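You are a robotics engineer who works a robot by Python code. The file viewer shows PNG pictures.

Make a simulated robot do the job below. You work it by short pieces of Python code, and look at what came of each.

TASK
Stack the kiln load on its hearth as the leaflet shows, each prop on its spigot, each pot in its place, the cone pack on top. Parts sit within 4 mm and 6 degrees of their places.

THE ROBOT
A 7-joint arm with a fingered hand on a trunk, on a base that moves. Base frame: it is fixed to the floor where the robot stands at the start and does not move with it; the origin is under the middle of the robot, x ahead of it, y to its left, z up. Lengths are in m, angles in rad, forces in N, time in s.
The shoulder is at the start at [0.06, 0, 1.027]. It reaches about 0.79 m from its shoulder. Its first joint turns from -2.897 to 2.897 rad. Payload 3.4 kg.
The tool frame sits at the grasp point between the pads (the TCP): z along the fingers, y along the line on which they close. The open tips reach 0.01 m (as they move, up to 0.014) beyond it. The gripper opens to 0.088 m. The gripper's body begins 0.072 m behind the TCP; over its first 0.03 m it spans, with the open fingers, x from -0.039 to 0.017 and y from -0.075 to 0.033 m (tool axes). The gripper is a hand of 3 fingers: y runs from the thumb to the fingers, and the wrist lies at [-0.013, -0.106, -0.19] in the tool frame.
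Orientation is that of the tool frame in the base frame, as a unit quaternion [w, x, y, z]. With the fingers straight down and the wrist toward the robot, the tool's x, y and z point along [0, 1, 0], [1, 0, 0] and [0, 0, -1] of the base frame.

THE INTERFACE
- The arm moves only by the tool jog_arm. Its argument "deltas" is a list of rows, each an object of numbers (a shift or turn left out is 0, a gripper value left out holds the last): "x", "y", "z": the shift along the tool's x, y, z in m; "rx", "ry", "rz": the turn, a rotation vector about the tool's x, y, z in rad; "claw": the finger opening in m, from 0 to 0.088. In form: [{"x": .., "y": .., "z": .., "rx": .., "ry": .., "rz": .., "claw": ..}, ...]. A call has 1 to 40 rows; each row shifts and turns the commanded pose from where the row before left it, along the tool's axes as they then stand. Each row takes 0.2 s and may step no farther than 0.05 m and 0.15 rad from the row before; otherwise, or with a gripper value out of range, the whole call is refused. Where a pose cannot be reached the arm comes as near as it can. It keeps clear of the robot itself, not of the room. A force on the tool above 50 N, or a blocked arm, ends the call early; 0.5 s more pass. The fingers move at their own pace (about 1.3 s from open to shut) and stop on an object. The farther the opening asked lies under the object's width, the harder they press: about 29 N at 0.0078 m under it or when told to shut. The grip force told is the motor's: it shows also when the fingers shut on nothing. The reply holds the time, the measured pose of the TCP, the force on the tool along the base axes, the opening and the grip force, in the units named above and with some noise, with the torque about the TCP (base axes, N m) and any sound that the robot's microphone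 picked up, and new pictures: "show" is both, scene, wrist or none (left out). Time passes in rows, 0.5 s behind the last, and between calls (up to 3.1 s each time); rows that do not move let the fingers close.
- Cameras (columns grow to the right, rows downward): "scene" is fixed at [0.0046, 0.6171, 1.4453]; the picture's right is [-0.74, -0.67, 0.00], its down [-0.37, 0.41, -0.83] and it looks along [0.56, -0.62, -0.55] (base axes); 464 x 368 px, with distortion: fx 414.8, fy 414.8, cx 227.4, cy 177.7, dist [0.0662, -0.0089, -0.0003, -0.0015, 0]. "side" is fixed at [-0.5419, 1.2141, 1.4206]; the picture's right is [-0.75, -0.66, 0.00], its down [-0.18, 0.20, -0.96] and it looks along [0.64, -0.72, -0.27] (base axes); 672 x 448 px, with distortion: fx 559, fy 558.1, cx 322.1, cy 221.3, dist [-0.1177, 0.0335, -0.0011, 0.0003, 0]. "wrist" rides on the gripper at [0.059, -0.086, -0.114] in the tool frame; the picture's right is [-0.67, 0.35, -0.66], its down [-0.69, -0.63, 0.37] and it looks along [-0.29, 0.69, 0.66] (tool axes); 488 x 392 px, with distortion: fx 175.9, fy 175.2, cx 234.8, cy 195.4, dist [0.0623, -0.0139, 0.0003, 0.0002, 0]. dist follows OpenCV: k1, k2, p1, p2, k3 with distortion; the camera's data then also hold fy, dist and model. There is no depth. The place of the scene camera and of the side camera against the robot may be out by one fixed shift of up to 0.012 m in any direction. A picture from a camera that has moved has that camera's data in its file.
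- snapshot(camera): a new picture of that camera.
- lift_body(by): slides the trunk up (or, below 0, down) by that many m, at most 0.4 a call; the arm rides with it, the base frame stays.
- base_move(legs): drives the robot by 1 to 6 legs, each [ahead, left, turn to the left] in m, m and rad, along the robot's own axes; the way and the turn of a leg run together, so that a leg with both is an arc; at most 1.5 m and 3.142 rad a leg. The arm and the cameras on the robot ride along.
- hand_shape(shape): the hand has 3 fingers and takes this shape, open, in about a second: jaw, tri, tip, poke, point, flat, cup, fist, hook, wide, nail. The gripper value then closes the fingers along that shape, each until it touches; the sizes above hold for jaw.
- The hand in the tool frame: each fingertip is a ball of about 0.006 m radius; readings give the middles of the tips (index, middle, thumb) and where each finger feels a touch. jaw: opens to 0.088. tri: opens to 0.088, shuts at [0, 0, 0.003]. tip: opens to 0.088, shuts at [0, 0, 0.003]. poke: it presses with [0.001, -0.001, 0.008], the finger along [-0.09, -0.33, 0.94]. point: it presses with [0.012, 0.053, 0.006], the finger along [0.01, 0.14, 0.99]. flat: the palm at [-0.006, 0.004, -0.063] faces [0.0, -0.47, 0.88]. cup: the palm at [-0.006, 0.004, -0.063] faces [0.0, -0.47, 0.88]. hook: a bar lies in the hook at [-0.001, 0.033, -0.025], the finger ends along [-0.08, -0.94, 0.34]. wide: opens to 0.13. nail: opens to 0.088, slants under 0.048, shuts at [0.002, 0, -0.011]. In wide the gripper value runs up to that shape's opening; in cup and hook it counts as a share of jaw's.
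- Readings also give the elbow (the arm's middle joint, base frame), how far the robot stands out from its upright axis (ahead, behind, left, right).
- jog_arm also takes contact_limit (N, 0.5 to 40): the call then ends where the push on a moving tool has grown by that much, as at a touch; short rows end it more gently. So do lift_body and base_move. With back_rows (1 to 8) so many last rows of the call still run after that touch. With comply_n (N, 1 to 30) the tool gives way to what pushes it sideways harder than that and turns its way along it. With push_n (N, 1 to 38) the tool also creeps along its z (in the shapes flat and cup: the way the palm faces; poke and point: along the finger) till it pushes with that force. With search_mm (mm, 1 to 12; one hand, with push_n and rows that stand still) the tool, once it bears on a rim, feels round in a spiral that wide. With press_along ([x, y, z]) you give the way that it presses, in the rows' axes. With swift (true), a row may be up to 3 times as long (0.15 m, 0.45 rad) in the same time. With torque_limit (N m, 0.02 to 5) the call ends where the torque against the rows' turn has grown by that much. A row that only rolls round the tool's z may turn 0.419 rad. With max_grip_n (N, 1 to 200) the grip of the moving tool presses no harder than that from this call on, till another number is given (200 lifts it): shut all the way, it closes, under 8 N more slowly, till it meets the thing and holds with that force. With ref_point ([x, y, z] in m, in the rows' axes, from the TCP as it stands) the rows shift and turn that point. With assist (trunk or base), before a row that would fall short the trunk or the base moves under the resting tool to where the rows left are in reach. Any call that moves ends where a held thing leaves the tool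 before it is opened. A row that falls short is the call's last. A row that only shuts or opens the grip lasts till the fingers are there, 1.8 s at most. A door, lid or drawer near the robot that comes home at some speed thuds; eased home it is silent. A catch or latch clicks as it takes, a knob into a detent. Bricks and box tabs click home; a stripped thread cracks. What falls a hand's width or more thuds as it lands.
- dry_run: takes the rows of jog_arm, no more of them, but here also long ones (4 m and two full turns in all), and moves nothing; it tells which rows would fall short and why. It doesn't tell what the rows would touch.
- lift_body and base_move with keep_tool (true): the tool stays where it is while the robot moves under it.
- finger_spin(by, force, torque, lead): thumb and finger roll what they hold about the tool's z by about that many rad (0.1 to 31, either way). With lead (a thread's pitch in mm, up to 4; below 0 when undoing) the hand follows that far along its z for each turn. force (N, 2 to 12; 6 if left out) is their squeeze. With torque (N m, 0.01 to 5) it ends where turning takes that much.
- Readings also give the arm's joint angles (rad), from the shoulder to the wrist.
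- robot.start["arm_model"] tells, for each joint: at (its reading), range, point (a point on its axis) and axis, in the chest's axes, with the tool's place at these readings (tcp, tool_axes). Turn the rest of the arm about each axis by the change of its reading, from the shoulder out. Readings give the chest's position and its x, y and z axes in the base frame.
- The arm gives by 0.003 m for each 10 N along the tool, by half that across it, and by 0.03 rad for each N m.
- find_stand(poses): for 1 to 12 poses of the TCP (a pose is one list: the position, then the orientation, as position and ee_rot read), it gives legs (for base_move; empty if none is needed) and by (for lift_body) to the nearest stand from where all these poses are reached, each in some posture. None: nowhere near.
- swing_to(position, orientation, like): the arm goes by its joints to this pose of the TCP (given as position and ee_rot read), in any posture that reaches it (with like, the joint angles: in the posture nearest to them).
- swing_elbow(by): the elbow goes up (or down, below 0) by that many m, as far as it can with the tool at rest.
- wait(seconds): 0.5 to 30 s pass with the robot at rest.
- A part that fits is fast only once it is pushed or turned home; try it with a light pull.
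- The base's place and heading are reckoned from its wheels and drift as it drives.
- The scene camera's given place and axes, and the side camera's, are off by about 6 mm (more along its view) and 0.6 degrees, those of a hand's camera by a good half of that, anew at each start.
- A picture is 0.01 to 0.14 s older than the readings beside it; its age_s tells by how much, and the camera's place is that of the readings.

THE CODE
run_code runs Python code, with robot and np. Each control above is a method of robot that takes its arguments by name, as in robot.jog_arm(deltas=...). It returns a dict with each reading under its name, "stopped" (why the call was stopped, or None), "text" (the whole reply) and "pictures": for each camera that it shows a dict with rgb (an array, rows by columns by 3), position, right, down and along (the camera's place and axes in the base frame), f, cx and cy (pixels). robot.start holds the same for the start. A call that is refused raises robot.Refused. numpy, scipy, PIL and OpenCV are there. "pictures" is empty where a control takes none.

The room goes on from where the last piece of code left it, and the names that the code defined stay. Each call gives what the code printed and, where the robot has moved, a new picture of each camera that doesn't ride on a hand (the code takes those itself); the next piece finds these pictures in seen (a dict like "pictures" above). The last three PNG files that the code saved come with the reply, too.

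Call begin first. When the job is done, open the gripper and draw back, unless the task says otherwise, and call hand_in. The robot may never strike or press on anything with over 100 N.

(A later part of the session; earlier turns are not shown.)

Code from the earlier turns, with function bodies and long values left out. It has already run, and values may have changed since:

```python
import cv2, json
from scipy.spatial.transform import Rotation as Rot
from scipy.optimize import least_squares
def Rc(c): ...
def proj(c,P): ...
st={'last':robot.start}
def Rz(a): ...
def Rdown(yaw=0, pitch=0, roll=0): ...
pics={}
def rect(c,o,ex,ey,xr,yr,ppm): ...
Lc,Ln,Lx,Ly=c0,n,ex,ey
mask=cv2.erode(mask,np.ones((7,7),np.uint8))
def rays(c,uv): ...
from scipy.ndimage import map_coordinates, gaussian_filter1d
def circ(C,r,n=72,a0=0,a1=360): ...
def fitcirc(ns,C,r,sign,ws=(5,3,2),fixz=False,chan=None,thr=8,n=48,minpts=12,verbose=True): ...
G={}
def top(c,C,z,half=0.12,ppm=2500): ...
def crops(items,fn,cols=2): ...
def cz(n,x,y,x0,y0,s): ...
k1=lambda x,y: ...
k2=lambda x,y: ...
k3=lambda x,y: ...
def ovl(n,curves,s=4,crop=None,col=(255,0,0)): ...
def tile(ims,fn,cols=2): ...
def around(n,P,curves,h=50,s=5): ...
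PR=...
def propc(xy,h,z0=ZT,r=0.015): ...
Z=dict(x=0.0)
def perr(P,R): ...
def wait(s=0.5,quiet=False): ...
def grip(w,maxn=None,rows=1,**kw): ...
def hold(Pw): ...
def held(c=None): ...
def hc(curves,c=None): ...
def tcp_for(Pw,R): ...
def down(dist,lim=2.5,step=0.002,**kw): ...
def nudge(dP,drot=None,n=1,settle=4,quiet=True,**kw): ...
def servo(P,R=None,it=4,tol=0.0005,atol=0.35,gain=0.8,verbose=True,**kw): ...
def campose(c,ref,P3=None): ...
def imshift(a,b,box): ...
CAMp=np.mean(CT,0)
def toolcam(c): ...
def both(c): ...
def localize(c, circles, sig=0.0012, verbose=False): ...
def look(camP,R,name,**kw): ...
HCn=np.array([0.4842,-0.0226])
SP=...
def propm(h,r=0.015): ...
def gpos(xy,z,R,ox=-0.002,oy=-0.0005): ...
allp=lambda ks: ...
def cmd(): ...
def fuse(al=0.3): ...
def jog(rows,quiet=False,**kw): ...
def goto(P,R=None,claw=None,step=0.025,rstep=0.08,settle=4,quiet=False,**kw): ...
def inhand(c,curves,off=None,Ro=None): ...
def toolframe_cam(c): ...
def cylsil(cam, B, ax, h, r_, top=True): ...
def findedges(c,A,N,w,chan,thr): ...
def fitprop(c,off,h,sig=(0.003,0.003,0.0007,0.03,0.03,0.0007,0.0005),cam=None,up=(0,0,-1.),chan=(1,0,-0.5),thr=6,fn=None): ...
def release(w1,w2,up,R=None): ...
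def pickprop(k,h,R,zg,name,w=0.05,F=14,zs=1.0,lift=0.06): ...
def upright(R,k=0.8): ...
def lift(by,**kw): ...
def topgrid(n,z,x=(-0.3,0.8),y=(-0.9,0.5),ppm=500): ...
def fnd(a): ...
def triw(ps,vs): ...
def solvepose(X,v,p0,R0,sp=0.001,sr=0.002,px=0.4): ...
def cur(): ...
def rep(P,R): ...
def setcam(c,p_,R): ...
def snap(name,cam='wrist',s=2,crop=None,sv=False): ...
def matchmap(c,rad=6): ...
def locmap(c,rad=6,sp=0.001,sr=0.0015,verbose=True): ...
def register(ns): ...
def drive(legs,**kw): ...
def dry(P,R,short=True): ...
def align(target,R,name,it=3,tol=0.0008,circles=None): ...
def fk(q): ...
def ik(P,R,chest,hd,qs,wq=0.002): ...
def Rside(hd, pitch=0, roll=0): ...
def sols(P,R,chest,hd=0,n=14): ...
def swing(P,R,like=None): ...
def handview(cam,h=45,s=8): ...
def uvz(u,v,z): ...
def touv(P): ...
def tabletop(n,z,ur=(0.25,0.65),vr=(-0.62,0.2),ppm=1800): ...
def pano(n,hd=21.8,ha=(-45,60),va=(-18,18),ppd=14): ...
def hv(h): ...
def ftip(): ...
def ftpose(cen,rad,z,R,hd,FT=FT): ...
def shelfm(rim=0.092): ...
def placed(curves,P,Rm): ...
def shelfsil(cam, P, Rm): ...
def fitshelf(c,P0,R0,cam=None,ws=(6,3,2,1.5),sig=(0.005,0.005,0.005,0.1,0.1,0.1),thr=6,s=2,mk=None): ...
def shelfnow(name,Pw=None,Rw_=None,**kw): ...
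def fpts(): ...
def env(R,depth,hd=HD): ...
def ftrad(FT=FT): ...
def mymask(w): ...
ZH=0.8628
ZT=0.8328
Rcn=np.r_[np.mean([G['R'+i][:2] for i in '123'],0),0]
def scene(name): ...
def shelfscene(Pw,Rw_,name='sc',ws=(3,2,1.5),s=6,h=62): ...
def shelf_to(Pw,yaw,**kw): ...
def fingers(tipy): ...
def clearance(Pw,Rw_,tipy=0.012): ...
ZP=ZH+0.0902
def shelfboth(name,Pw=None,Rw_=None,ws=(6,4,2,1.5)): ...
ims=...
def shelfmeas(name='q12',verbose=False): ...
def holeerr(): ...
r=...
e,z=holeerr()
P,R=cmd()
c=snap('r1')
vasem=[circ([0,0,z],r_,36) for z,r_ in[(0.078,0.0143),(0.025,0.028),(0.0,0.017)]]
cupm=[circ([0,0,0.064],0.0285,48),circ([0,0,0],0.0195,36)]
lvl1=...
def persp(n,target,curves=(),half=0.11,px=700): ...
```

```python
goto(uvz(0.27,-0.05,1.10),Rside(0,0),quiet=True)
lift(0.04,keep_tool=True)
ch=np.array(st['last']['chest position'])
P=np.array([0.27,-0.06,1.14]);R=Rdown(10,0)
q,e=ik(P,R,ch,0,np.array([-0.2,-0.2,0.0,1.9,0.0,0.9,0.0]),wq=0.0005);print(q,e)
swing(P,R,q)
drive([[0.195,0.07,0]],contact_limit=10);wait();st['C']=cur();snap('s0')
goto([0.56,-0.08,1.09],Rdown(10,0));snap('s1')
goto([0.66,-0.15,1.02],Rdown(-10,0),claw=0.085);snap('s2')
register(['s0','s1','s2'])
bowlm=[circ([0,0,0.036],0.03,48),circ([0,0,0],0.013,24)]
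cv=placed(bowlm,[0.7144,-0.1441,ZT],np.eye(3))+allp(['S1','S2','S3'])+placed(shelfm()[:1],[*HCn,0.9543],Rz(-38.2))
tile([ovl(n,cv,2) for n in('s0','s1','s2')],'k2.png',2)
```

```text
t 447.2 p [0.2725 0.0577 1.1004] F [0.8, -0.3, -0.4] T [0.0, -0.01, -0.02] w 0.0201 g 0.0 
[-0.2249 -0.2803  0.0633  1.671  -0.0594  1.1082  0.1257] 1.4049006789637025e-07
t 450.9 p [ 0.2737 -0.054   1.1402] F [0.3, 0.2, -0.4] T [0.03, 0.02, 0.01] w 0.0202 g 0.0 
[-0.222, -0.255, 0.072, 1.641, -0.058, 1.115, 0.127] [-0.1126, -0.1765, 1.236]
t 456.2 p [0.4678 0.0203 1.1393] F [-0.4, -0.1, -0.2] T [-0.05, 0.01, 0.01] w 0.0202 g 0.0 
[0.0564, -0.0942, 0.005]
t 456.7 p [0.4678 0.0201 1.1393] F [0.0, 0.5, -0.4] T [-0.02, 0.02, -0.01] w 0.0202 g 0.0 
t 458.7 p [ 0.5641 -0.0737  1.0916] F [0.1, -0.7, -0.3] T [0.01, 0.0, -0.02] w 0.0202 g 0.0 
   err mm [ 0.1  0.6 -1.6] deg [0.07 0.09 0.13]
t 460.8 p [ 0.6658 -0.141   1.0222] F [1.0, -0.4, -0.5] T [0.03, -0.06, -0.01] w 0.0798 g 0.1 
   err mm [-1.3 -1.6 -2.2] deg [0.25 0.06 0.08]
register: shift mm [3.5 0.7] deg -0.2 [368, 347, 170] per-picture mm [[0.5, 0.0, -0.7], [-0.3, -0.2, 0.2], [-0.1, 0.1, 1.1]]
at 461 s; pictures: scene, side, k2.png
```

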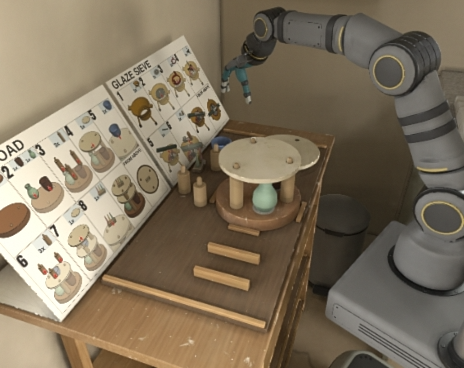

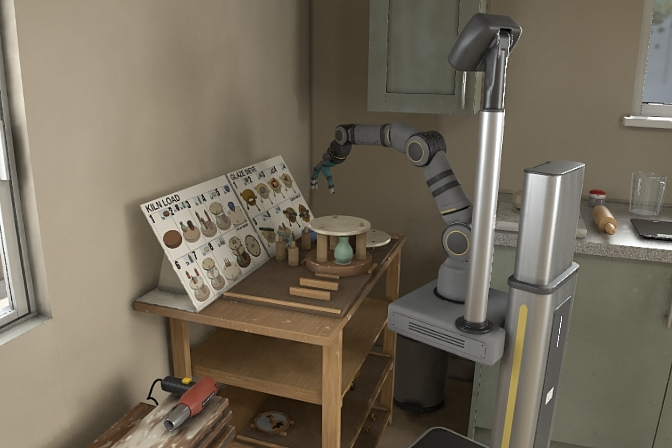

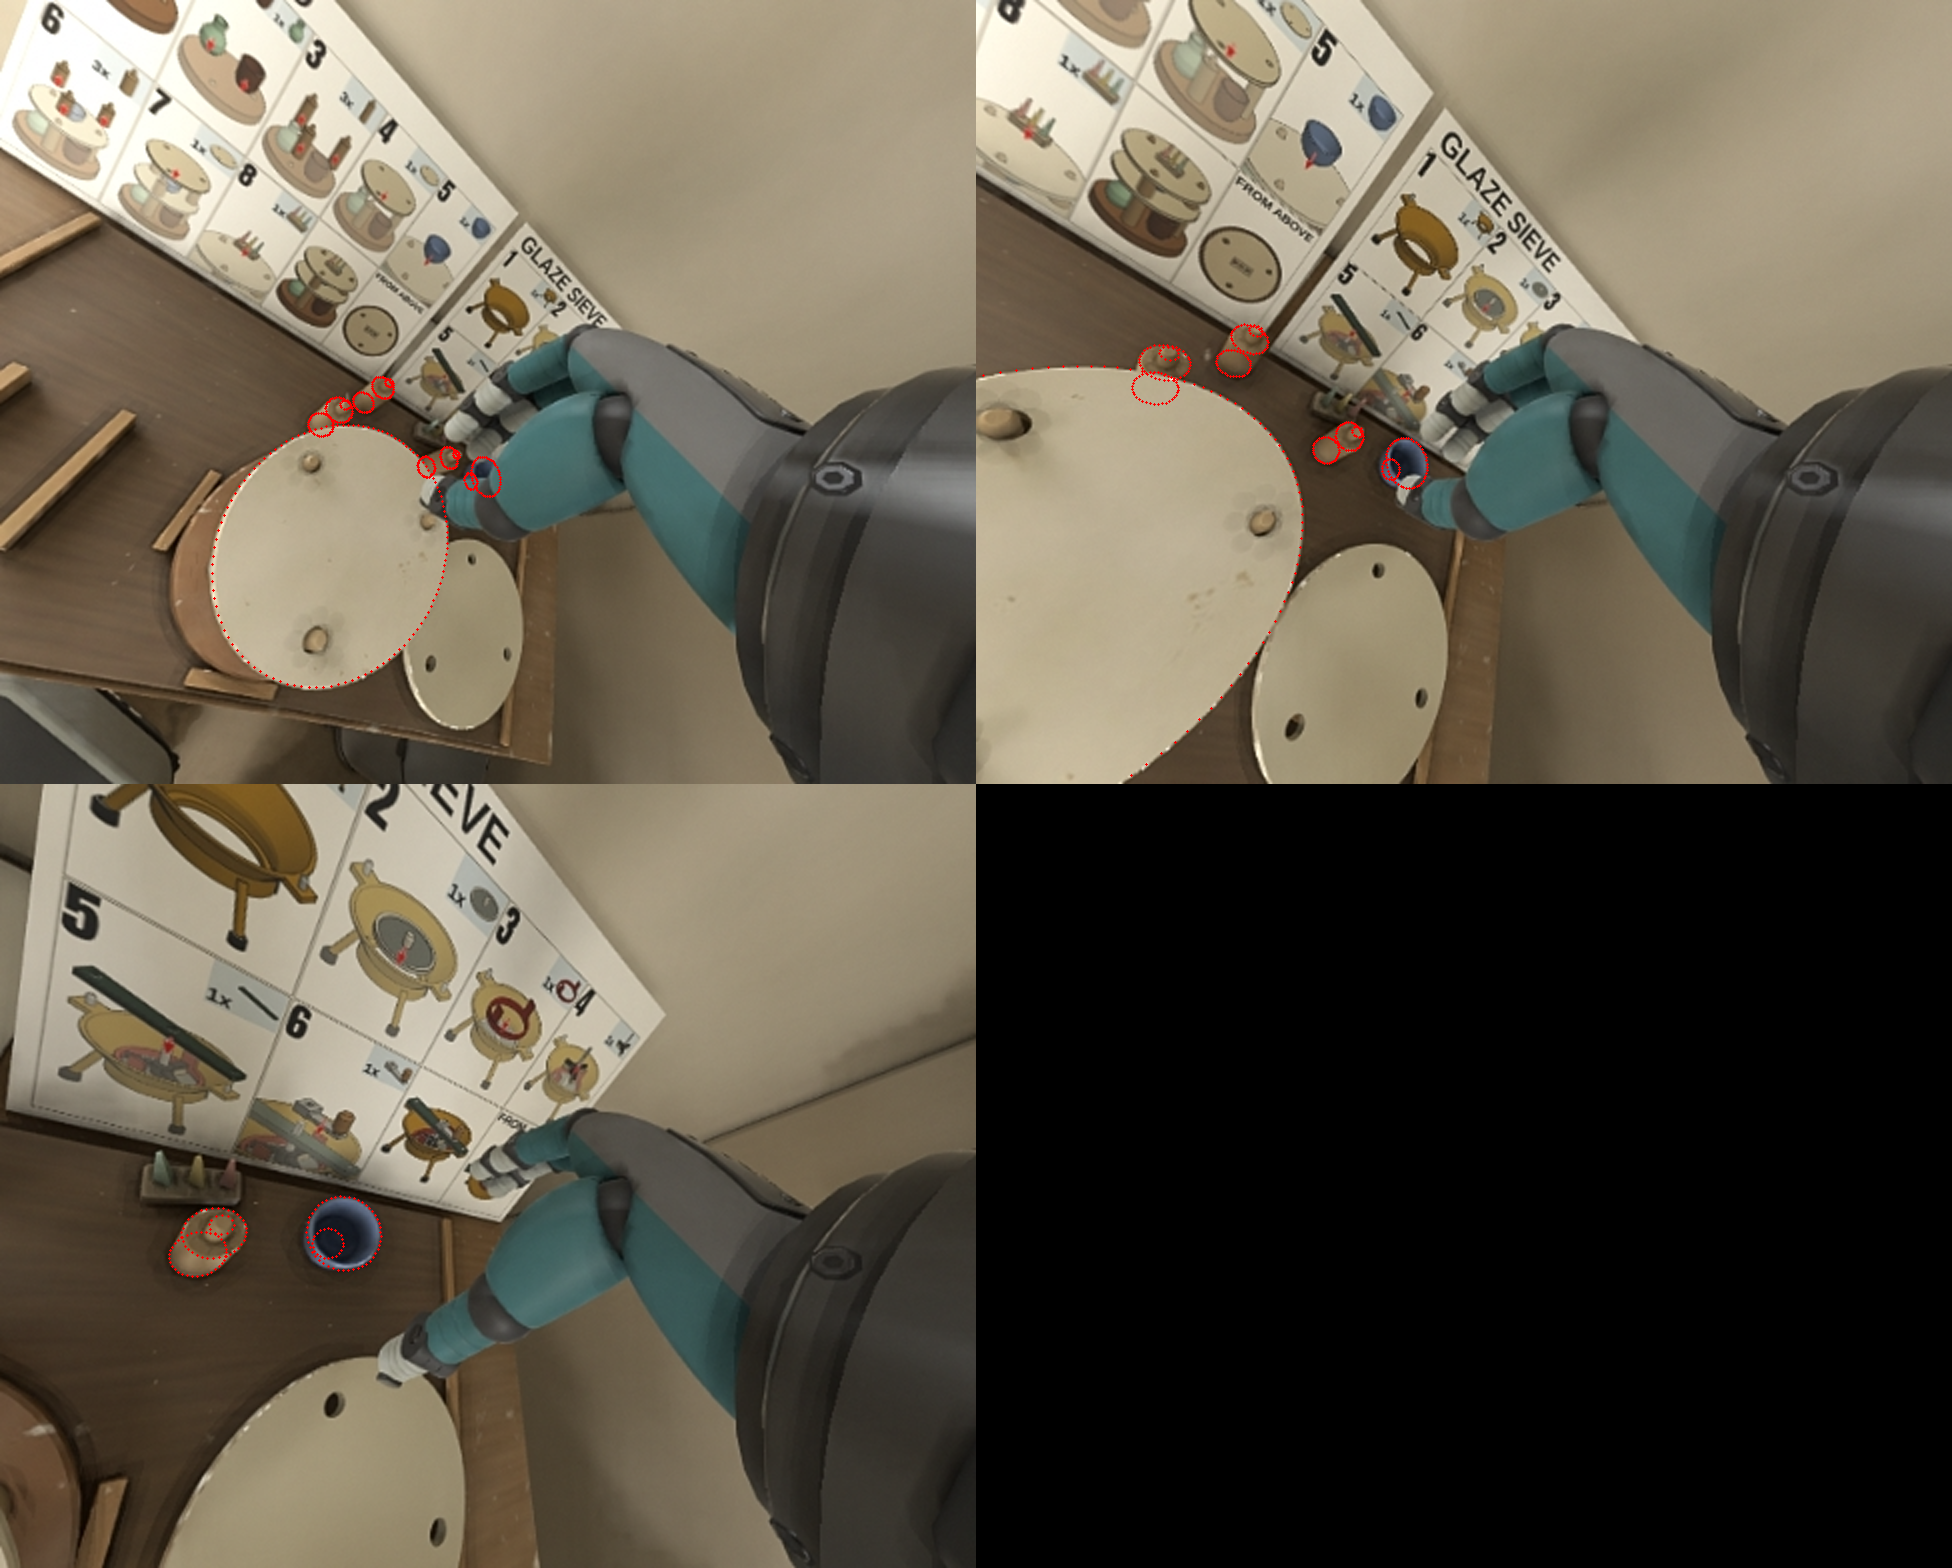

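```python
def handmodel(w):
    ty=w/2+0.006;X,r_=fingers(ty);X=list(X);r_=list(r_)
    TH=np.array([[0,-0.0102,0.002],[0,-0.0186,-0.015],[0,-0.0294,-0.0435],[0,-0.0258,-0.064]]);TR=[0.0065,0.008,0.0095,0.012];C=np.array([0,-0.023,-0.08])
    Rx=Rot.from_rotvec([(ty-0.0102)/0.082,0,0]).as_matrix();TH=C+(TH-C)@Rx.T
    for i in range(3):
        for t in np.linspace(0,1,6): X.append(TH[i]*(1-t)+TH[i+1]*t);r_.append(TR[i]*(1-t)+TR[i+1]*t)
    F=np.array([-0.011,-0.05,-0.117]);Wp=np.array([-0.013,-0.106,-0.19])
    for t in np.linspace(0,1,6): X.append(np.array([-0.003,0.018,-0.078])*(1-t)+F*t);r_.append(0.021)
    for t in np.linspace(0,1,5):
        for a in np.linspace(0,2*np.pi,16,endpoint=False): X.append(F*(1-t)+Wp*t+0.034*(np.cos(a)*np.array([1,0,0])+np.sin(a)*np.array([0,0.8,-0.6])));r_.append(0.006)
    X+=[Wp,CAMp+[0,-0.005,-0.008],(CAMp+F)/2+[0,-0.015,-0.02]];r_+=[0.058,0.025,0.02]
    return np.array(X),np.array(r_)
OBS={'stack':([*HCn],0.092,0.9645),'hearth':([*HCn],0.1,0.864),'shelfR':(Rcn[:2],0.092,0.8625),'bowl':([0.7144,-0.1441],0.03,0.869),'pack':([0.702,-0.038],0.03,0.892)}
for k in 'NLR': OBS['sp'+k]=(SP[k][:2],0.006,0.975)
for k in('S1','S2','S3'): OBS[k]=(PR[k],0.015,0.888);OBS[k+'t']=(PR[k],0.006,0.908)
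def clr(P,R,w,skip=(),top=3):
    X,r_=handmodel(w);W=np.array(P)+X@R.T;out={'leaflet':((W-Lc)@Ln-r_).min()}
    for k,(c_,rad,zt) in OBS.items():
        if k.rstrip('t') in skip or k in skip: continue
        a=np.hypot(*(W[:,:2]-c_).T)-rad;b=W[:,2]-zt
        out[k]=(np.where((a>0)&(b>0),np.hypot(a,b),np.maximum(a,b))-r_).min()
    return [(k,round(float(v)*1000)) for k,v in sorted(out.items(),key=lambda t:t[1])[:top]]
B=np.array([0.7144,-0.1441])
for yw in(-35,-20,-5,10): print('bowl',yw,clr(gpos(B,0.864,Rdown(yw)),Rdown(yw),0.08,('bowl',)))
for k in('S1','S2','S3'):
    for yw in(-80,-60,-40,-20,0,20,40): print(k,yw,clr(gpos(PR[k],0.879,Rdown(yw)),Rdown(yw),0.048,(k,'bowl')))
R=Rdown(-15,0)
dry(gpos(B,0.864,R),R)
goto(gpos(B,0.93,R),R,claw=0.082);c=snap('s3');locmap(c)
goto(gpos(B,0.895,R),R,step=0.012);c=snap('s4');locmap(c)
G['bowl']=fitcirc(['c1','c2','c5','c6','n2','n3','s2','s3','s4'],G['bowl'][:3],0.03,-1,ws=(2,1.5),thr=3,chan=[-1,0,1])
tile([around(n,[*B,0.86],placed(bowlm,[*G['bowl'][:2],ZT],np.eye(3)),45,6) for n in('s2','s3','s4')],'k2.png',3)
```

```text
bowl -35 [('S3', 22), ('S3t', 31), ('leaflet', 38)]
bowl -20 [('leaflet', 31), ('S3', 32), ('S3t', 40)]
bowl -5 [('leaflet', 27), ('stack', 42), ('S3', 43)]
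bowl 10 [('leaflet', 25), ('stack', 39), ('shelfR', 43)]
S1 -80 [('stack', 14), ('hearth', 16), ('S2', 35)]
S1 -60 [('stack', 22), ('S2', 23), ('hearth', 25)]
S1 -40 [('S2', 12), ('S2t', 17), ('stack', 20)]
S1 -20 [('stack', 8), ('S2', 9), ('S2t', 12)]
S1 0 [('S2', 2), ('S2t', 4), ('stack', 5)]
S1 20 [('stack', 3), ('S2', 8), ('hearth', 11)]
S1 40 [('stack', -1), ('spL', 5), ('hearth', 9)]
S2 -80 [('pack', 30), ('leaflet', 32), ('S1', 44)]
S2 -60 [('pack', 24), ('S1', 33), ('S1t', 40)]
S2 -40 [('S1', 22), ('pack', 26), ('S1t', 28)]
S2 -20 [('S1', 14), ('S1t', 19), ('stack', 27)]
S2 0 [('S1', 12), ('S1t', 17), ('stack', 19)]
S2 20 [('stack', 17), ('S1', 17), ('leaflet', 22)]
S2 40 [('stack', 13), ('leaflet', 22), ('S1', 27)]
S3 -80 [('pack', 1), ('stack', 41), ('leaflet', 64)]
S3 -60 [('pack', 12), ('stack', 27), ('spR', 58)]
S3 -40 [('pack', 12), ('stack', 19), ('spR', 44)]
S3 -20 [('pack', 2), ('stack', 17), ('spR', 32)]
S3 0 [('pack', -11), ('stack', 13), ('spR', 35)]
S3 20 [('pack', -18), ('spR', 12), ('stack', 13)]
S3 40 [('pack', -19), ('spR', 10), ('stack', 13)]
every row is in reach
t 462.9 p [ 0.7149 -0.1352  0.9293] F [0.3, -0.3, -0.5] T [0.03, -0.02, 0.05] w 0.0814 g 0.2 
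   err mm [2.  0.6 0.7] deg [ 0.07 -0.09  0.1 ]
locmap n 110 res 0.47 d mm [-0.2  0.4 -0. ] deg [-0.    0.02 -0.  ]
t 464.3 p [ 0.7165 -0.1335  0.8944] F [-0.5, -0.4, 0.1] T [0.01, 0.0, 0.0] w 0.0814 g 0.1 
   err mm [ 0.4 -1.1  0.6] deg [ 0.07 -0.09  0.1 ]
locmap n 101 res 0.55 d mm [-0.1 -0.1  0. ] deg [ 0.02  0.05 -0.02]
[ 0.7144 -0.1439  0.869   0.0294] med res mm 0.27 [('c1', 44), ('c2', 44), ('c5', 39), ('c6', 41), ('n2', 43), ('n3', 48), ('s2', 48), ('s3', 35), ('s4', 21)]
at 464 s; pictures: scene, side, k2.png
```

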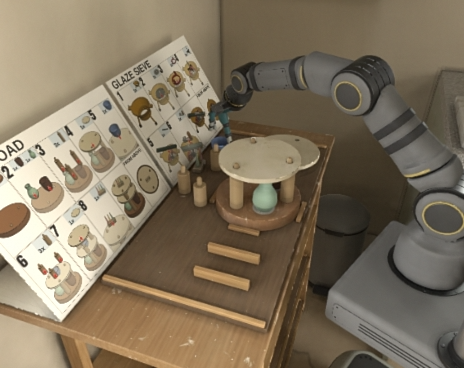

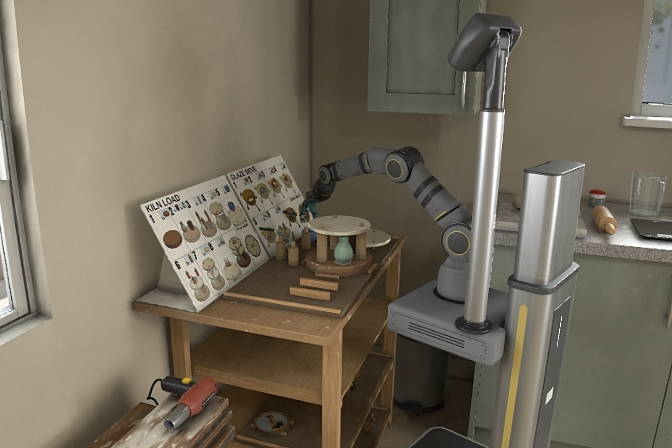

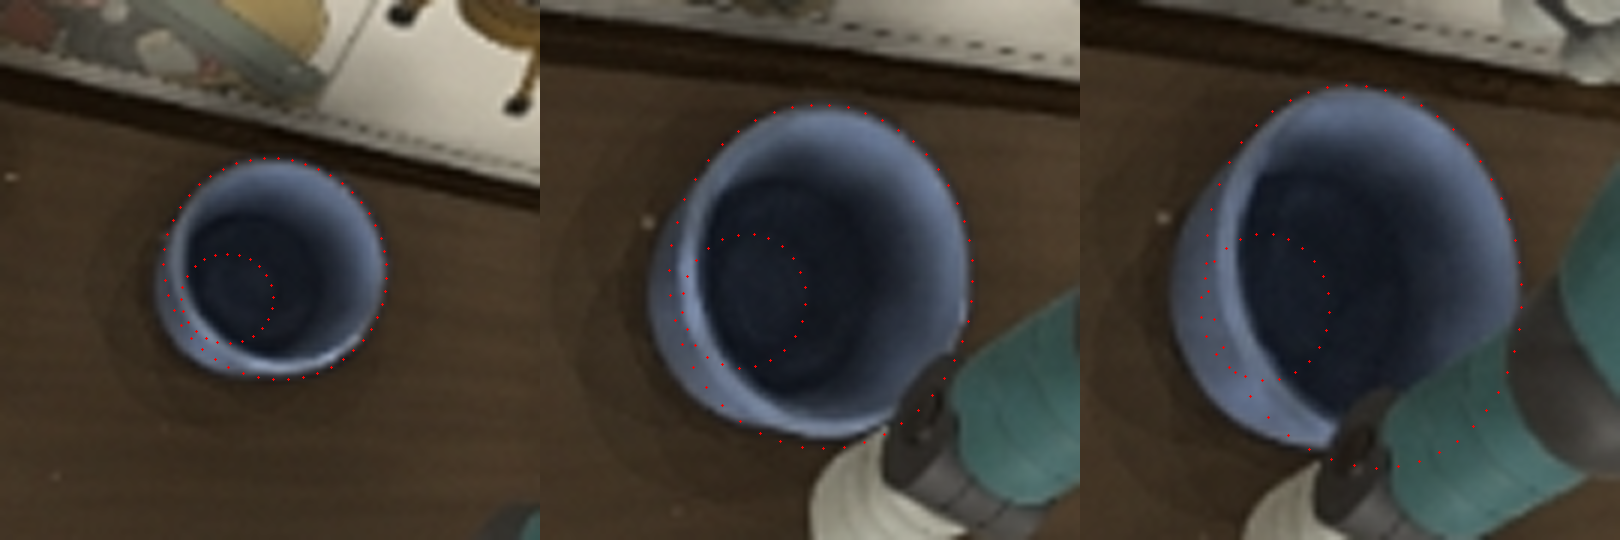

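```python
def rimedges(c,cam,C,ro,ri,w,mk):
    out=[];a=np.linspace(0,2*np.pi,72,endpoint=False);d_=np.c_[np.cos(a),np.sin(a),0*a];v=cam['position']-C;v[2]=0;v/=np.linalg.norm(v);fc=d_@v
    g_=c['rgb'][...,2].astype(float)-0.6*c['rgb'][...,0]
    for r_,sel,sg,grp in((ro,fc<0.05,-1,0),(ri,fc>0.35,1,1)):
        for dd in d_[sel]:
            A=proj(cam,C+r_*dd)[0];O=proj(cam,C+(r_+0.001)*dd)[0];N=(O-A)/np.linalg.norm(O-A)
            if not(3<A[0]<484 and 3<A[1]<388) or (mk is not None and mk[int(A[1]),int(A[0])]==0): continue
            ts=np.arange(-w-1,w+1.01,0.25);q=A+ts[:,None]*N;dv=sg*gaussian_filter1d(map_coordinates(g_,[q[:,1],q[:,0]],order=1),2,order=1)*4;i=dv[4:-4].argmax()+4
            if dv[i]>5 and dv[i]>=dv[i-1] and dv[i]>=dv[i+1]: out.append((*(A+N*(ts[i]+.25*(dv[i-1]-dv[i+1])/(2*(dv[i-1]-2*dv[i]+dv[i+1])))),grp))
    return np.array(out).reshape(-1,3)
def fitrim(cs,x0,free=(0,1,2,3,4),tool=False,mk=mask):
    x=np.array(x0,float);free=list(free)
    for w in(3,2,1.5):
        ob=[]
        for c in cs:
            cam=toolframe_cam(c) if tool else c;e=rimedges(c,cam,x[:3],x[3],x[4],w,mk)
            if len(e): ob.append((cam['position'],rays(c,e[:,:2])@Rc(cam).T,e[:,2].astype(int)))
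        def f(y):
            z=x.copy();z[free]=y
            return np.concatenate([(np.linalg.norm((p_+v*((z[2]-p_[2])/v[:,2])[:,None])[:,:2]-z[:2],axis=1)-z[3+g_])*1000 for p_,v,g_ in ob])
        o=least_squares(f,x[free],loss='cauchy',f_scale=0.4,x_scale=0.001);x[free]=o.x
    print('rim',x,'res %.2f'%np.median(np.abs(o.fun)),[len(v) for _,v,_ in ob]);return x
for n in('c1','c2'): 
    if 'R0' not in pics[n]: locmap(pics[n])
xb=fitrim([pics[n] for n in('c1','c2','c5','c6','n2','n3','s2','s3','s4')],[0.715,-0.1441,0.869,0.0285,0.0255])
B=xb[:2]
goto(gpos(B,0.8615,R),R,step=0.008,contact_limit=3);c=snap('s5');locmap(c)
r=grip(0.0,11,rows=2);print(r['fingertips'],r.get('touch'))
zt=(cmd()[0][2]+toolcam(c)[0][2])/2
P,_=cmd();goto(P+[0,0,0.03],R,step=0.008);r=wait();print(r['mean force'],r.get('touch'));c=snap('s6')
mk3=np.full((392,488),255,np.uint8);cv2.fillPoly(mk3,[np.array([(200,250),(228,243),(236,218),(252,204),(250,170),(290,157),(488,178),(488,392),(310,300),(200,290)])],0)
xt=fitrim([c],[-0.002,-0.0005,zt-xb[2],xb[3],xb[4]],free=(0,1),tool=True,mk=mk3)
st['off']=np.array([xt[0],xt[1],zt-ZT]);st['Ro']=R.T.copy();print(st['off'])
bowlm=[circ([0,0,xb[2]-ZT],xb[3],48),circ([0,0,xb[2]-ZT],xb[4],48)]
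tile([ovl('s5',placed(bowlm,[*B,ZT],np.eye(3)),6,(170,180,280,290)),ovl(c,inhand(c,bowlm),6,(170,180,280,290))],'k2.png',2)
```

```text
rim [ 0.7142 -0.1438  0.87    0.0289  0.0252] res 0.23 [66, 64, 65, 63, 65, 66, 65, 50, 32]
t 466.6 p [ 0.7176 -0.1356  0.8601] F [-0.8, 0.6, 0.2] T [0.0, 0.04, -0.03] w 0.0814 g 0.1 
   err mm [-0.9  1.4  1.4] deg [ 0.07 -0.09  0.1 ]
locmap n 60 res 0.48 d mm [ 0.6 -0.8 -0. ] deg [ 0.02  0.02 -0.01]
t 469.6 p [ 0.7172 -0.1357  0.8603] F [-0.1, 0.2, 0.1] T [-0.02, 0.01, 0.01] w 0.0527 g 11.3 
[[0.0054, 0.0362, 0.0047], [-0.0108, 0.0313, 0.0031], [0.0001, -0.0279, 0.0017]] [[0.004, 0.0313, -0.007], [-0.0078, 0.0288, 0.0033], [0.0013, -0.0234, 0.0015]]
t 471.2 p [ 0.7165 -0.1351  0.8898] F [-0.6, -0.3, -1.3] T [0.02, 0.0, 0.0] w 0.0527 g 10.7 
   err mm [0.5 0.3 1.1] deg [ 0.07 -0.09  0.1 ]
t 471.7 p [ 0.7165 -0.1351  0.8897] F [-0.6, -0.5, -0.5] T [-0.01, -0.01, 0.0] w 0.0527 g 11.2 
[-0.17, 0.06, -0.15] [[0.0037, 0.0311, -0.0077], [-0.0078, 0.0281, 0.0028], [0.0009, -0.0237, 0.0015]]
rim [ 0.0011  0.003  -0.0093  0.0289  0.0252] res 0.44 [29]
[0.0011 0.003  0.0278]
at 472 s; pictures: scene, side, k2.png
```

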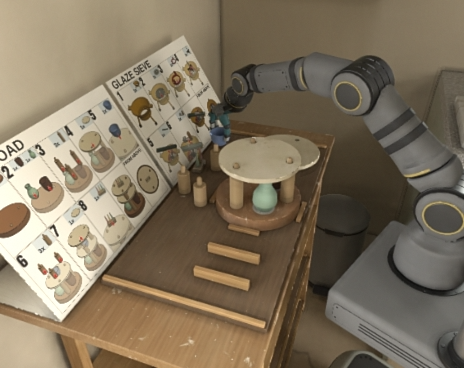

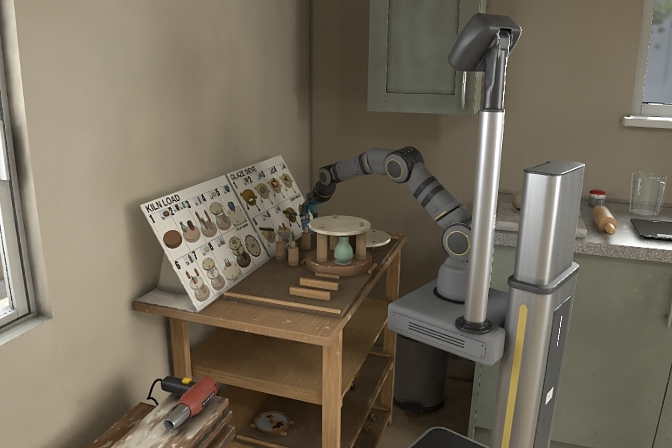

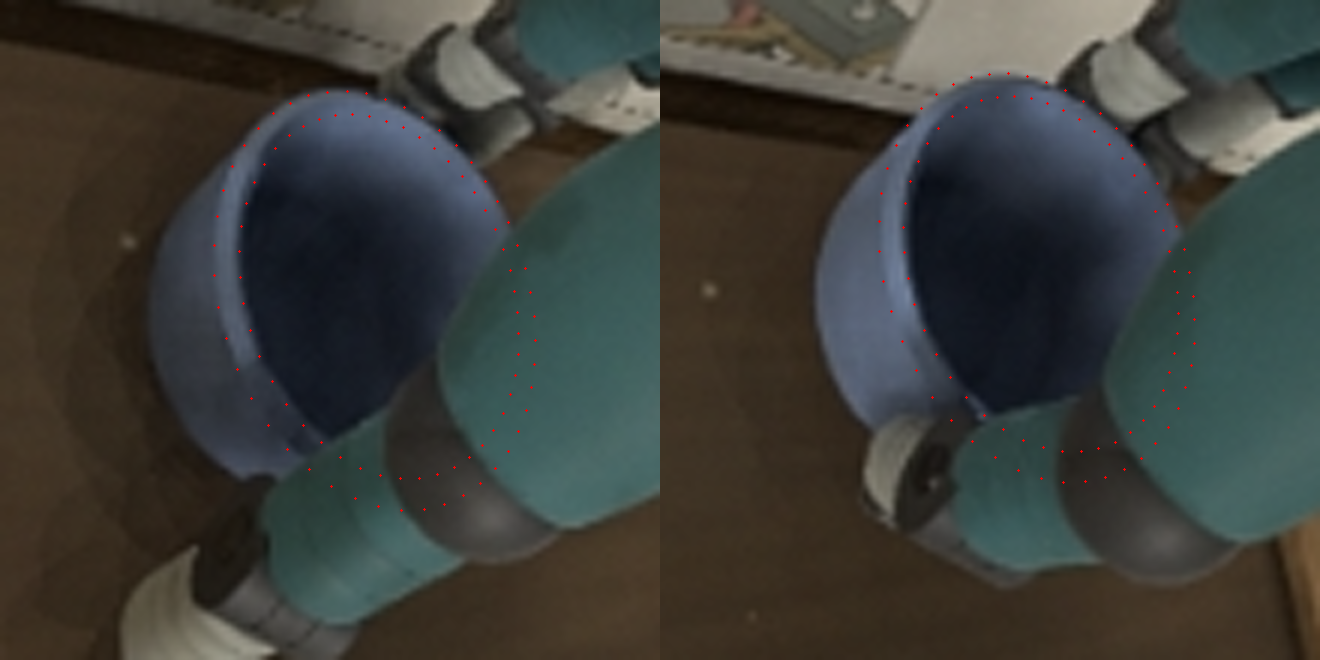

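```python
st['off']=np.array([0.0,0.0028,0.0278])
for n in('s0','s1'): pass
G['S1top']=fitcirc(['s0','s1'],[*HCn,0.9638],0.092,-1,ws=(2,1.5),n=120)
P,_=cmd();goto([P[0]-0.01,P[1],1.025],R,step=0.015,quiet=True)
R=Rdown(5,0);ZS1=0.9642
goto(tcp_for([*HCn,ZS1+0.035],R),R,step=0.015,quiet=True)
goto(tcp_for([*HCn,ZS1+0.006],R),R,step=0.008,contact_limit=3,quiet=True)
c=snap('s7');xt=fitrim([c],xt,free=(0,1),tool=True,mk=mk3)
align([*HCn,ZS1+0.006],R,'s8',tol=0.0007)
r=down(0.010,lim=2.5,step=0.001);r=wait();print('foot',held()[0],r['mean force'])
c=snap('s9');locmap(c);p_,R_=toolcam(c);print('foot by pic',p_+R_@st['off'])
bw=placed(bowlm,[*HCn,ZS1],np.eye(3))
tile([ovl(c,bw,6,(170,180,280,290))],'k2.png',1)
```

```text
[ 0.4836 -0.023   0.9642  0.0922] med res mm 0.24 [('s0', 96), ('s1', 65)]
rim [ 0.0014  0.0038 -0.0093  0.0289  0.0252] res 0.17 [33]
  foot err by picture [ 0.  -0.6 -0.7]  by readings [ 1.8 -0.9 -1.3]
t 483.9 p [ 0.4803 -0.0177  0.9905] F [0.2, -0.6, 1.0] T [-0.02, -0.02, 0.03] w 0.0514 g 11.7 STOP:stopped in row 11: the force on the tool changed by as much as was asked; the commanded pose now lies on the row's line, as far along as the tool got
t 484.4 p [ 0.4803 -0.0177  0.9905] F [0.0, -0.4, 1.0] T [0.0, 0.0, 0.02] w 0.0514 g 11.1 
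foot [ 0.4826 -0.0231  0.9627] [-0.06, 0.34, 0.6]
locmap n 410 res 0.22 d mm [ 0.6  0.6 -0.2] deg [-0.09 -0.01  0.04]
foot by pic [ 0.4846 -0.0227  0.9625]
at 484 s; pictures: scene, side, k2.png
```

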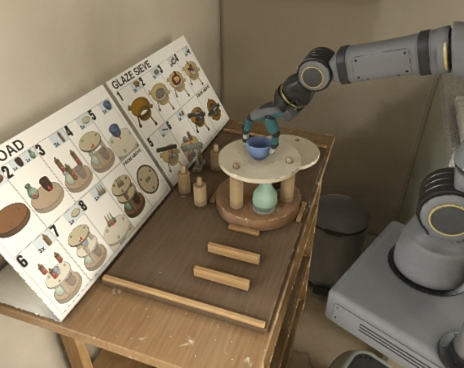

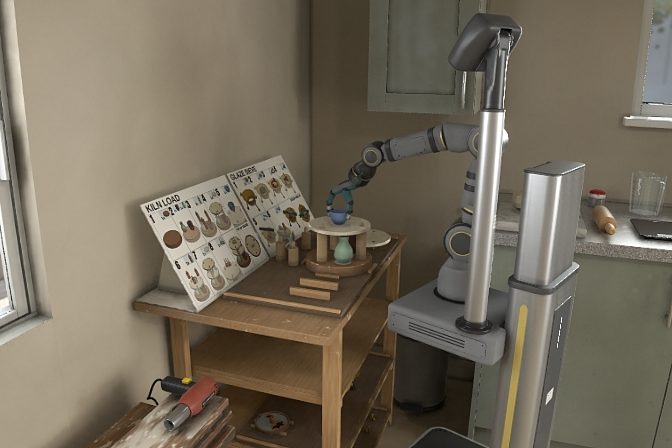

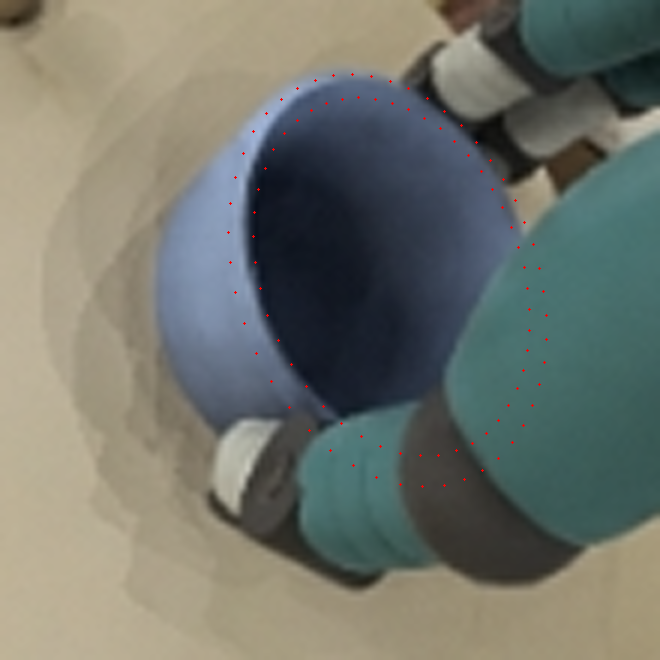

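```python
release(0.064,0.08,0.05,R)
c=snap('t0');locmap(c)
goto([0.52,-0.07,1.07],Rdown(0,-20));c=snap('t1');locmap(c)
goto([0.53,0.0,1.08],Rdown(-50,-10));c=snap('t2');locmap(c)
G['S1top']=fitcirc(['s0','s1','t0','t1','t2'],[*HCn,0.9638],0.092,-1,ws=(2,1.5),n=120)
xb2=fitrim([pics[n] for n in('t0','t1','t2')],[*HCn,ZS1+0.0368,xb[3],xb[4]],free=(0,1,2))
print('bowl off centre mm',(xb2[:2]-HCn)*1000)
spt=[circ([*SP[k][:2],0.974],0.003,12) for k in 'NLR']
tile([ovl(n,bw+spt,2) for n in('t0','t1','t2')],'k2.png',2)
```

```text
locmap n 409 res 0.25 d mm [ 2.  -0.2  0.2] deg [ 0.01 -0.05  0.02]
t 490.9 p [ 0.5206 -0.0623  1.0696] F [0.8, -0.5, -0.7] T [-0.01, 0.0, 0.01] w 0.0807 g 0.1 
   err mm [ 0.3 -1.6  0.4] deg [-0.06 -0.28 -0.35]
locmap n 348 res 0.27 d mm [ 1.5  0.6 -0.7] deg [ 0.05  0.01 -0.02]
t 494.2 p [0.5313 0.006  1.0826] F [0.9, 0.3, 0.7] T [0.0, -0.03, -0.01] w 0.0807 g 0.1 
   err mm [-1.   0.2 -2.6] deg [0.12 0.29 0.19]
locmap n 233 res 0.32 d mm [ 0.4 -0.4  0.4] deg [-0.04 -0.02 -0.04]
[ 0.484  -0.0232  0.9632  0.0924] med res mm 0.21 [('s0', 96), ('s1', 65), ('t0', 87), ('t1', 106), ('t2', 80)]
rim [ 0.4826 -0.0202  1.0012  0.0289  0.0252] res 0.33 [48, 62, 5]
bowl off centre mm [-1.579   2.4367]
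at 494 s; pictures: scene, side, k2.png
```

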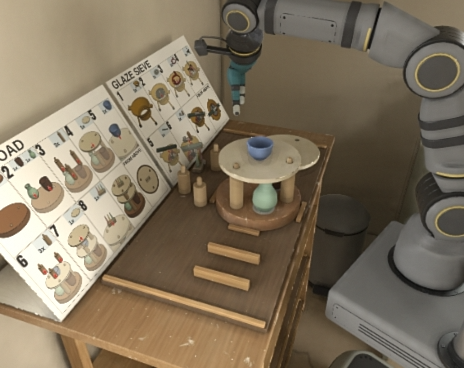

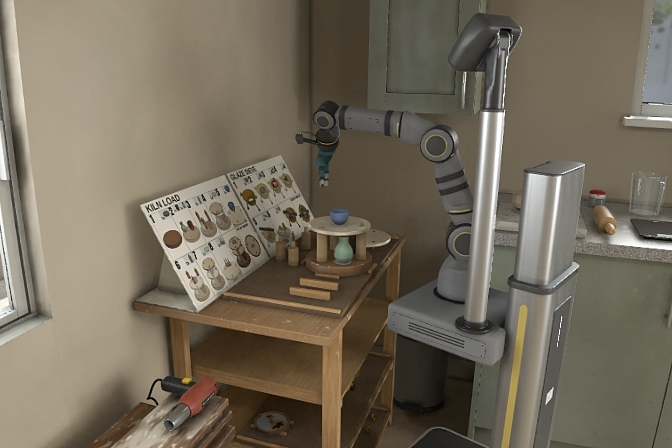

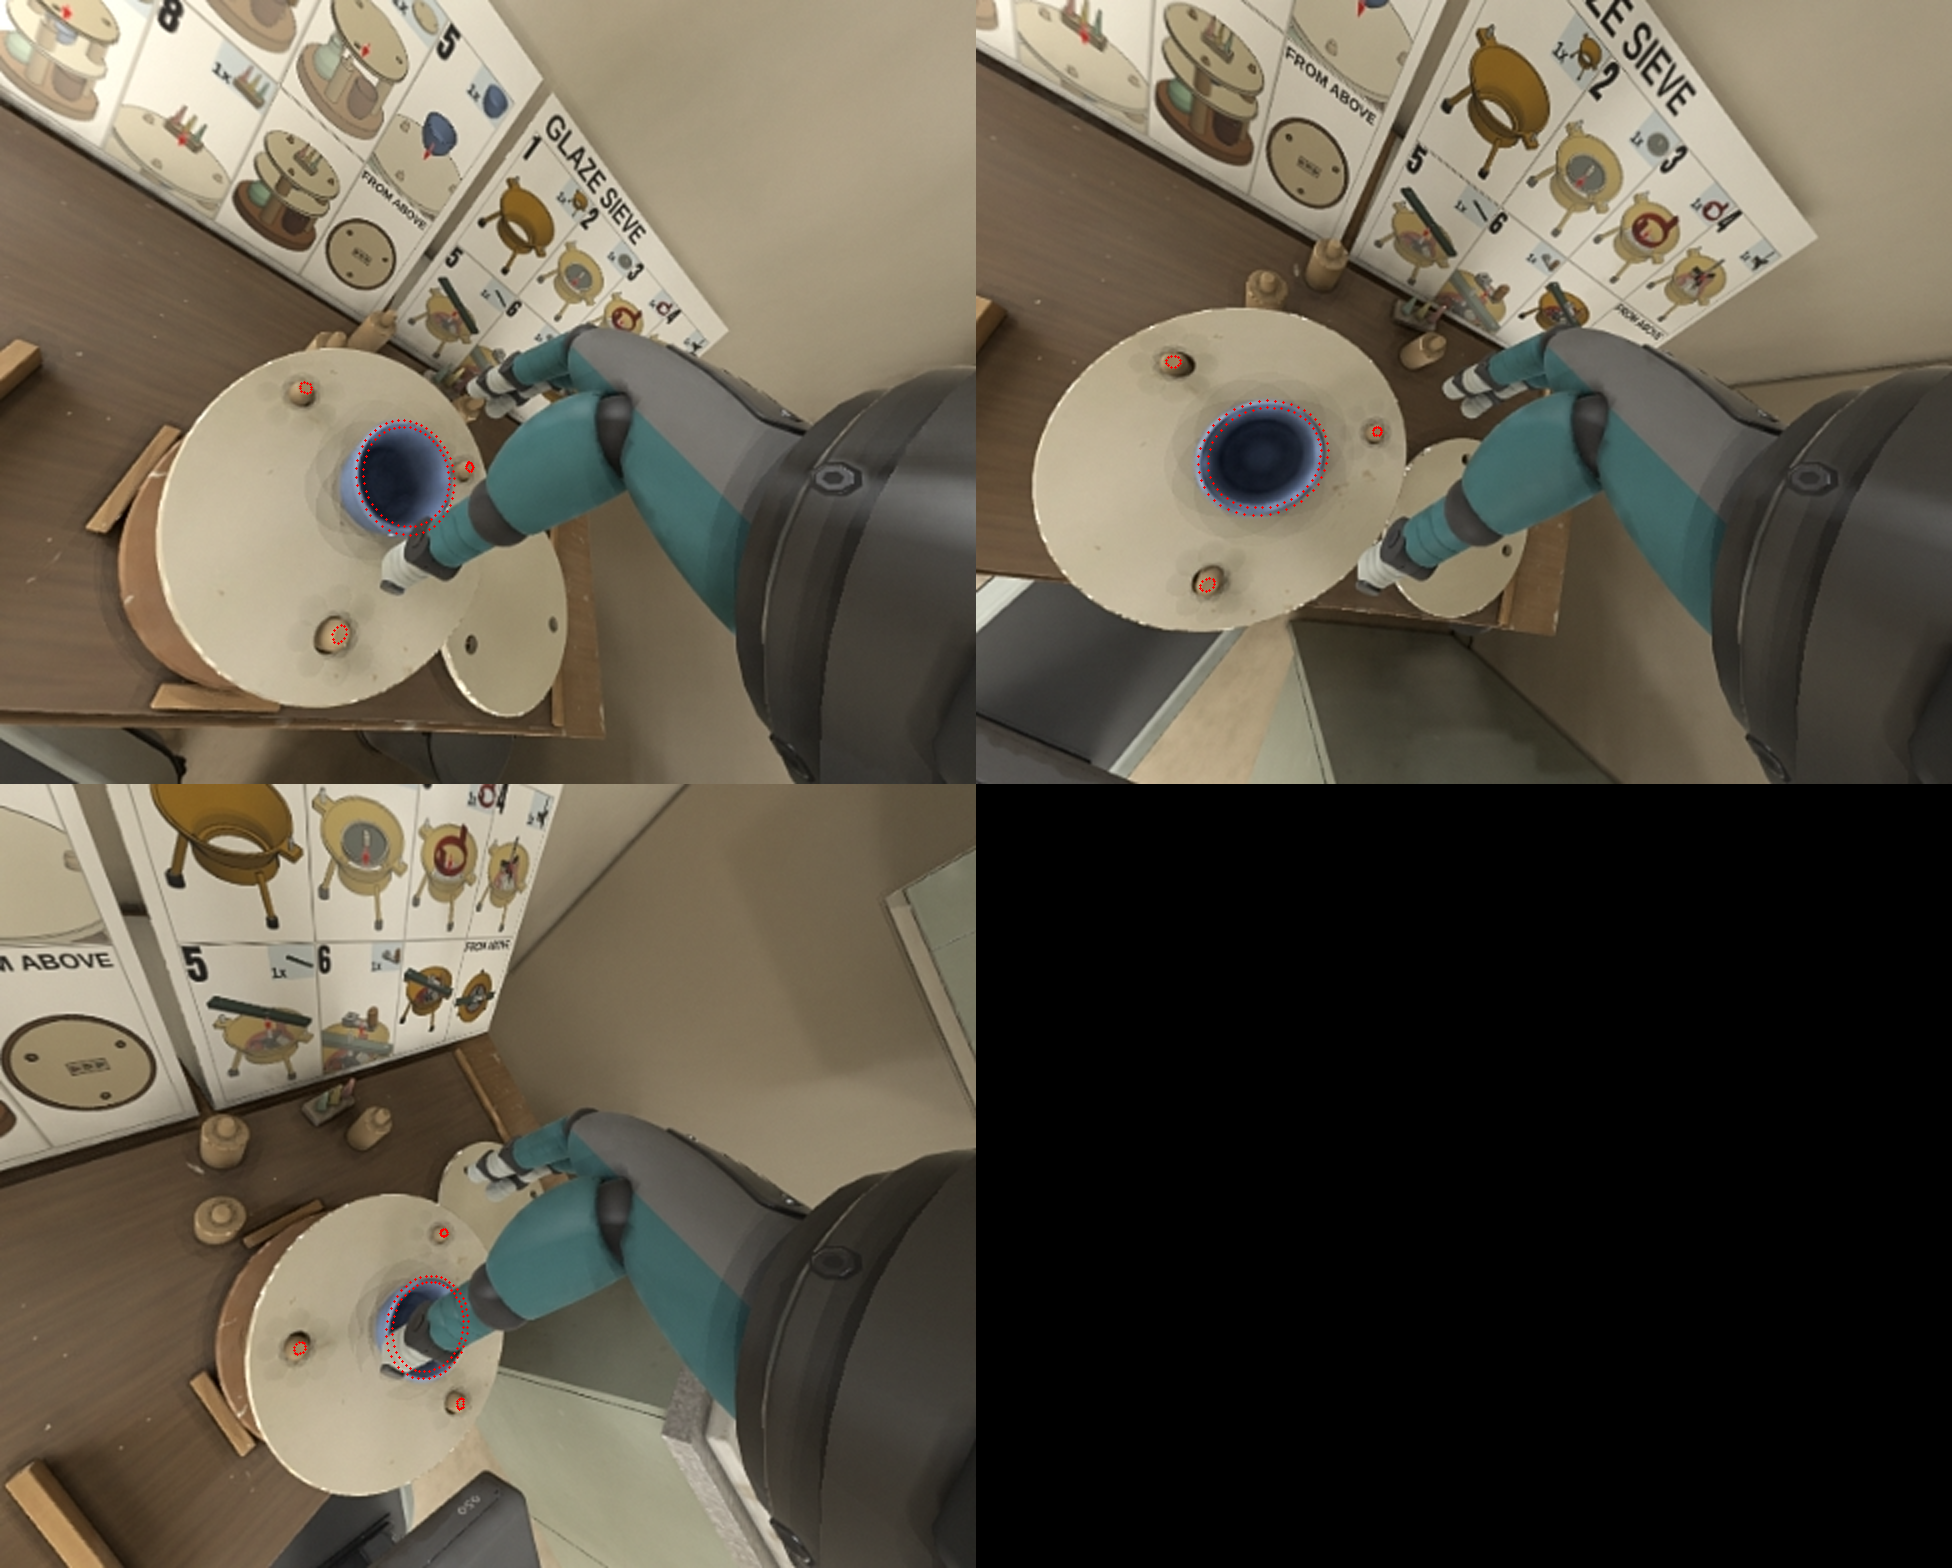

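```python
fitcirc(['t1'],[*xb2[:2],1.0003],0.0289,1,ws=(3,2,1.5),chan=[1,0,-0.5],fixz=True)
def topov(n,C,z,curves,half=0.04,ppm=8000):
    im=np.ascontiguousarray(top(pics[n],C,z,half,ppm))[:int(2*half*ppm),:int(2*half*ppm)].copy()
    for cu in curves:
        for p_ in cu: cv2.circle(im,(int((C[1]+half-p_[1])*ppm),int((C[0]+half-p_[0])*ppm)),1,(255,0,0),-1)
    return im
print(pics['t1']['position'])
c=scene('t3')
tile([topov(n,HCn,1.0003,bw) for n in('t1','t0','t3')],'k2.png',3)
```

```text
[ 0.4833 -0.0217  1.0003  0.0292] med res mm 0.18 [('t1', 48)]
[ 0.4798 -0.0085  1.2087]
at 494 s; pictures: k2.png
```

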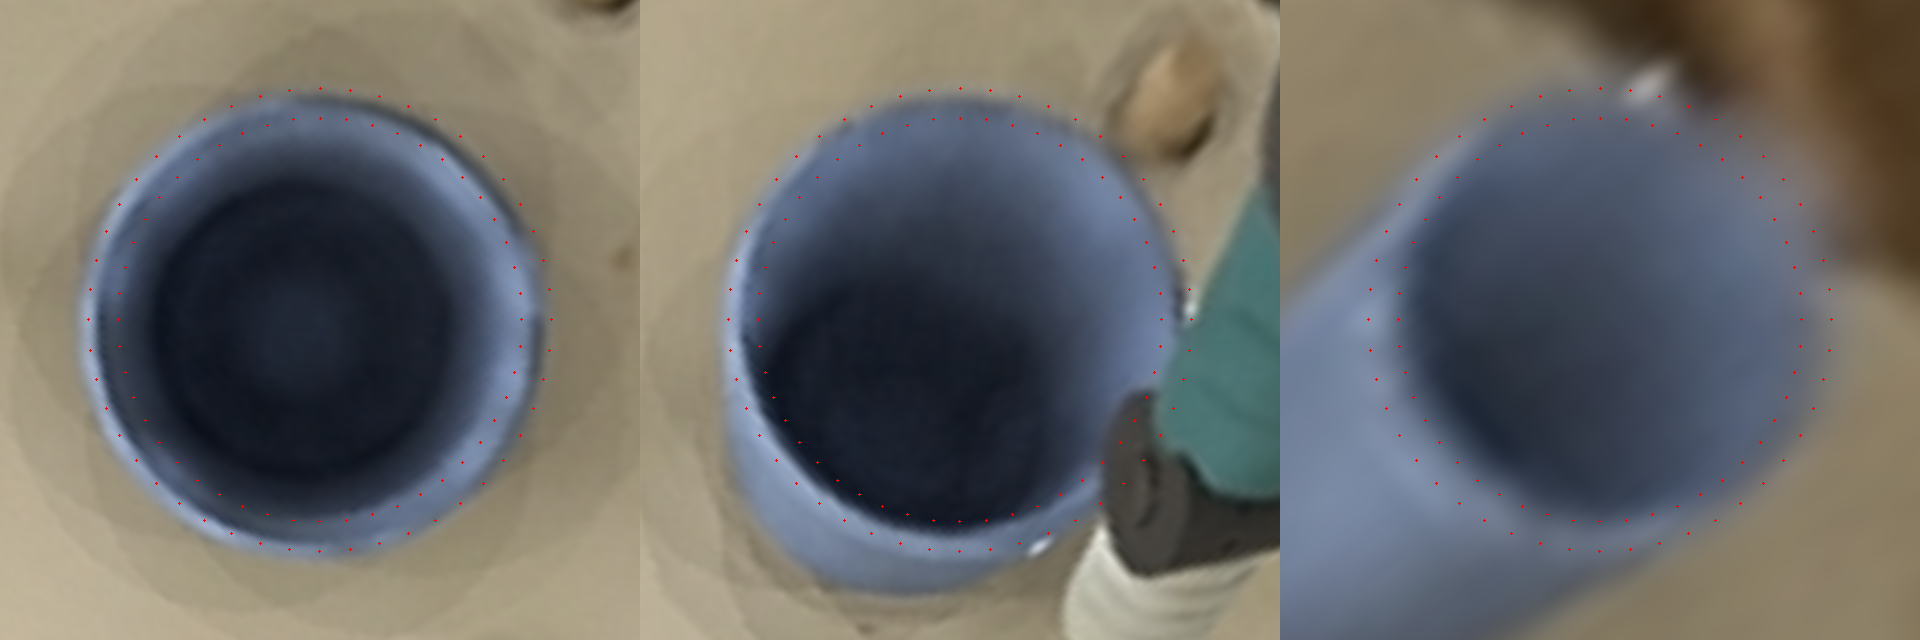

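```python
OBS['bowl']=([*HCn],0.03,1.001)
R=Rdown(-55,0)
for z in(1.05,1.0,0.96,0.92,0.879): print(z,clr(gpos(PR['S2'],z,R),R,0.048,('S2',)))
assert dry(gpos(PR['S2'],1.05,R),R) and dry(gpos(PR['S2'],0.879,R),R)
HS=0.0545
ims=pickprop('S2',HS,R,0.8785,'u',w=0.048,F=13,zs=1.05,lift=0.04)
tile(ims,'k2.png',3)
```

```text
1.05 [('stack', 121), ('leaflet', 130), ('S1t', 141)]
1.0 [('S1t', 95), ('stack', 95), ('leaflet', 104)]
0.96 [('S1t', 62), ('pack', 72), ('S1', 73)]
0.92 [('pack', 41), ('S1t', 42), ('S1', 42)]
0.879 [('pack', 23), ('S1', 30), ('S1t', 37)]
would fall short: row 3 (row 3: the arm is stretched; short by 0.023 m and 0.035 rad; the last pose is in reach with the trunk moved by 0.05 m; with assist the robot looks for a place from which the rows are in reach)
Traceback (most recent call last):
  File "code79", line 5, in <module>
    assert dry(gpos(PR['S2'],1.05,R),R) and dry(gpos(PR['S2'],0.879,R),R)
           ^^^^^^^^^^^^^^^^^^^^^^^^^^^^^^^^^^^^^^^^^^^^^^^^^^^^^^^^^^^^^^
AssertionError
at 494 s; pictures: scene, side
```

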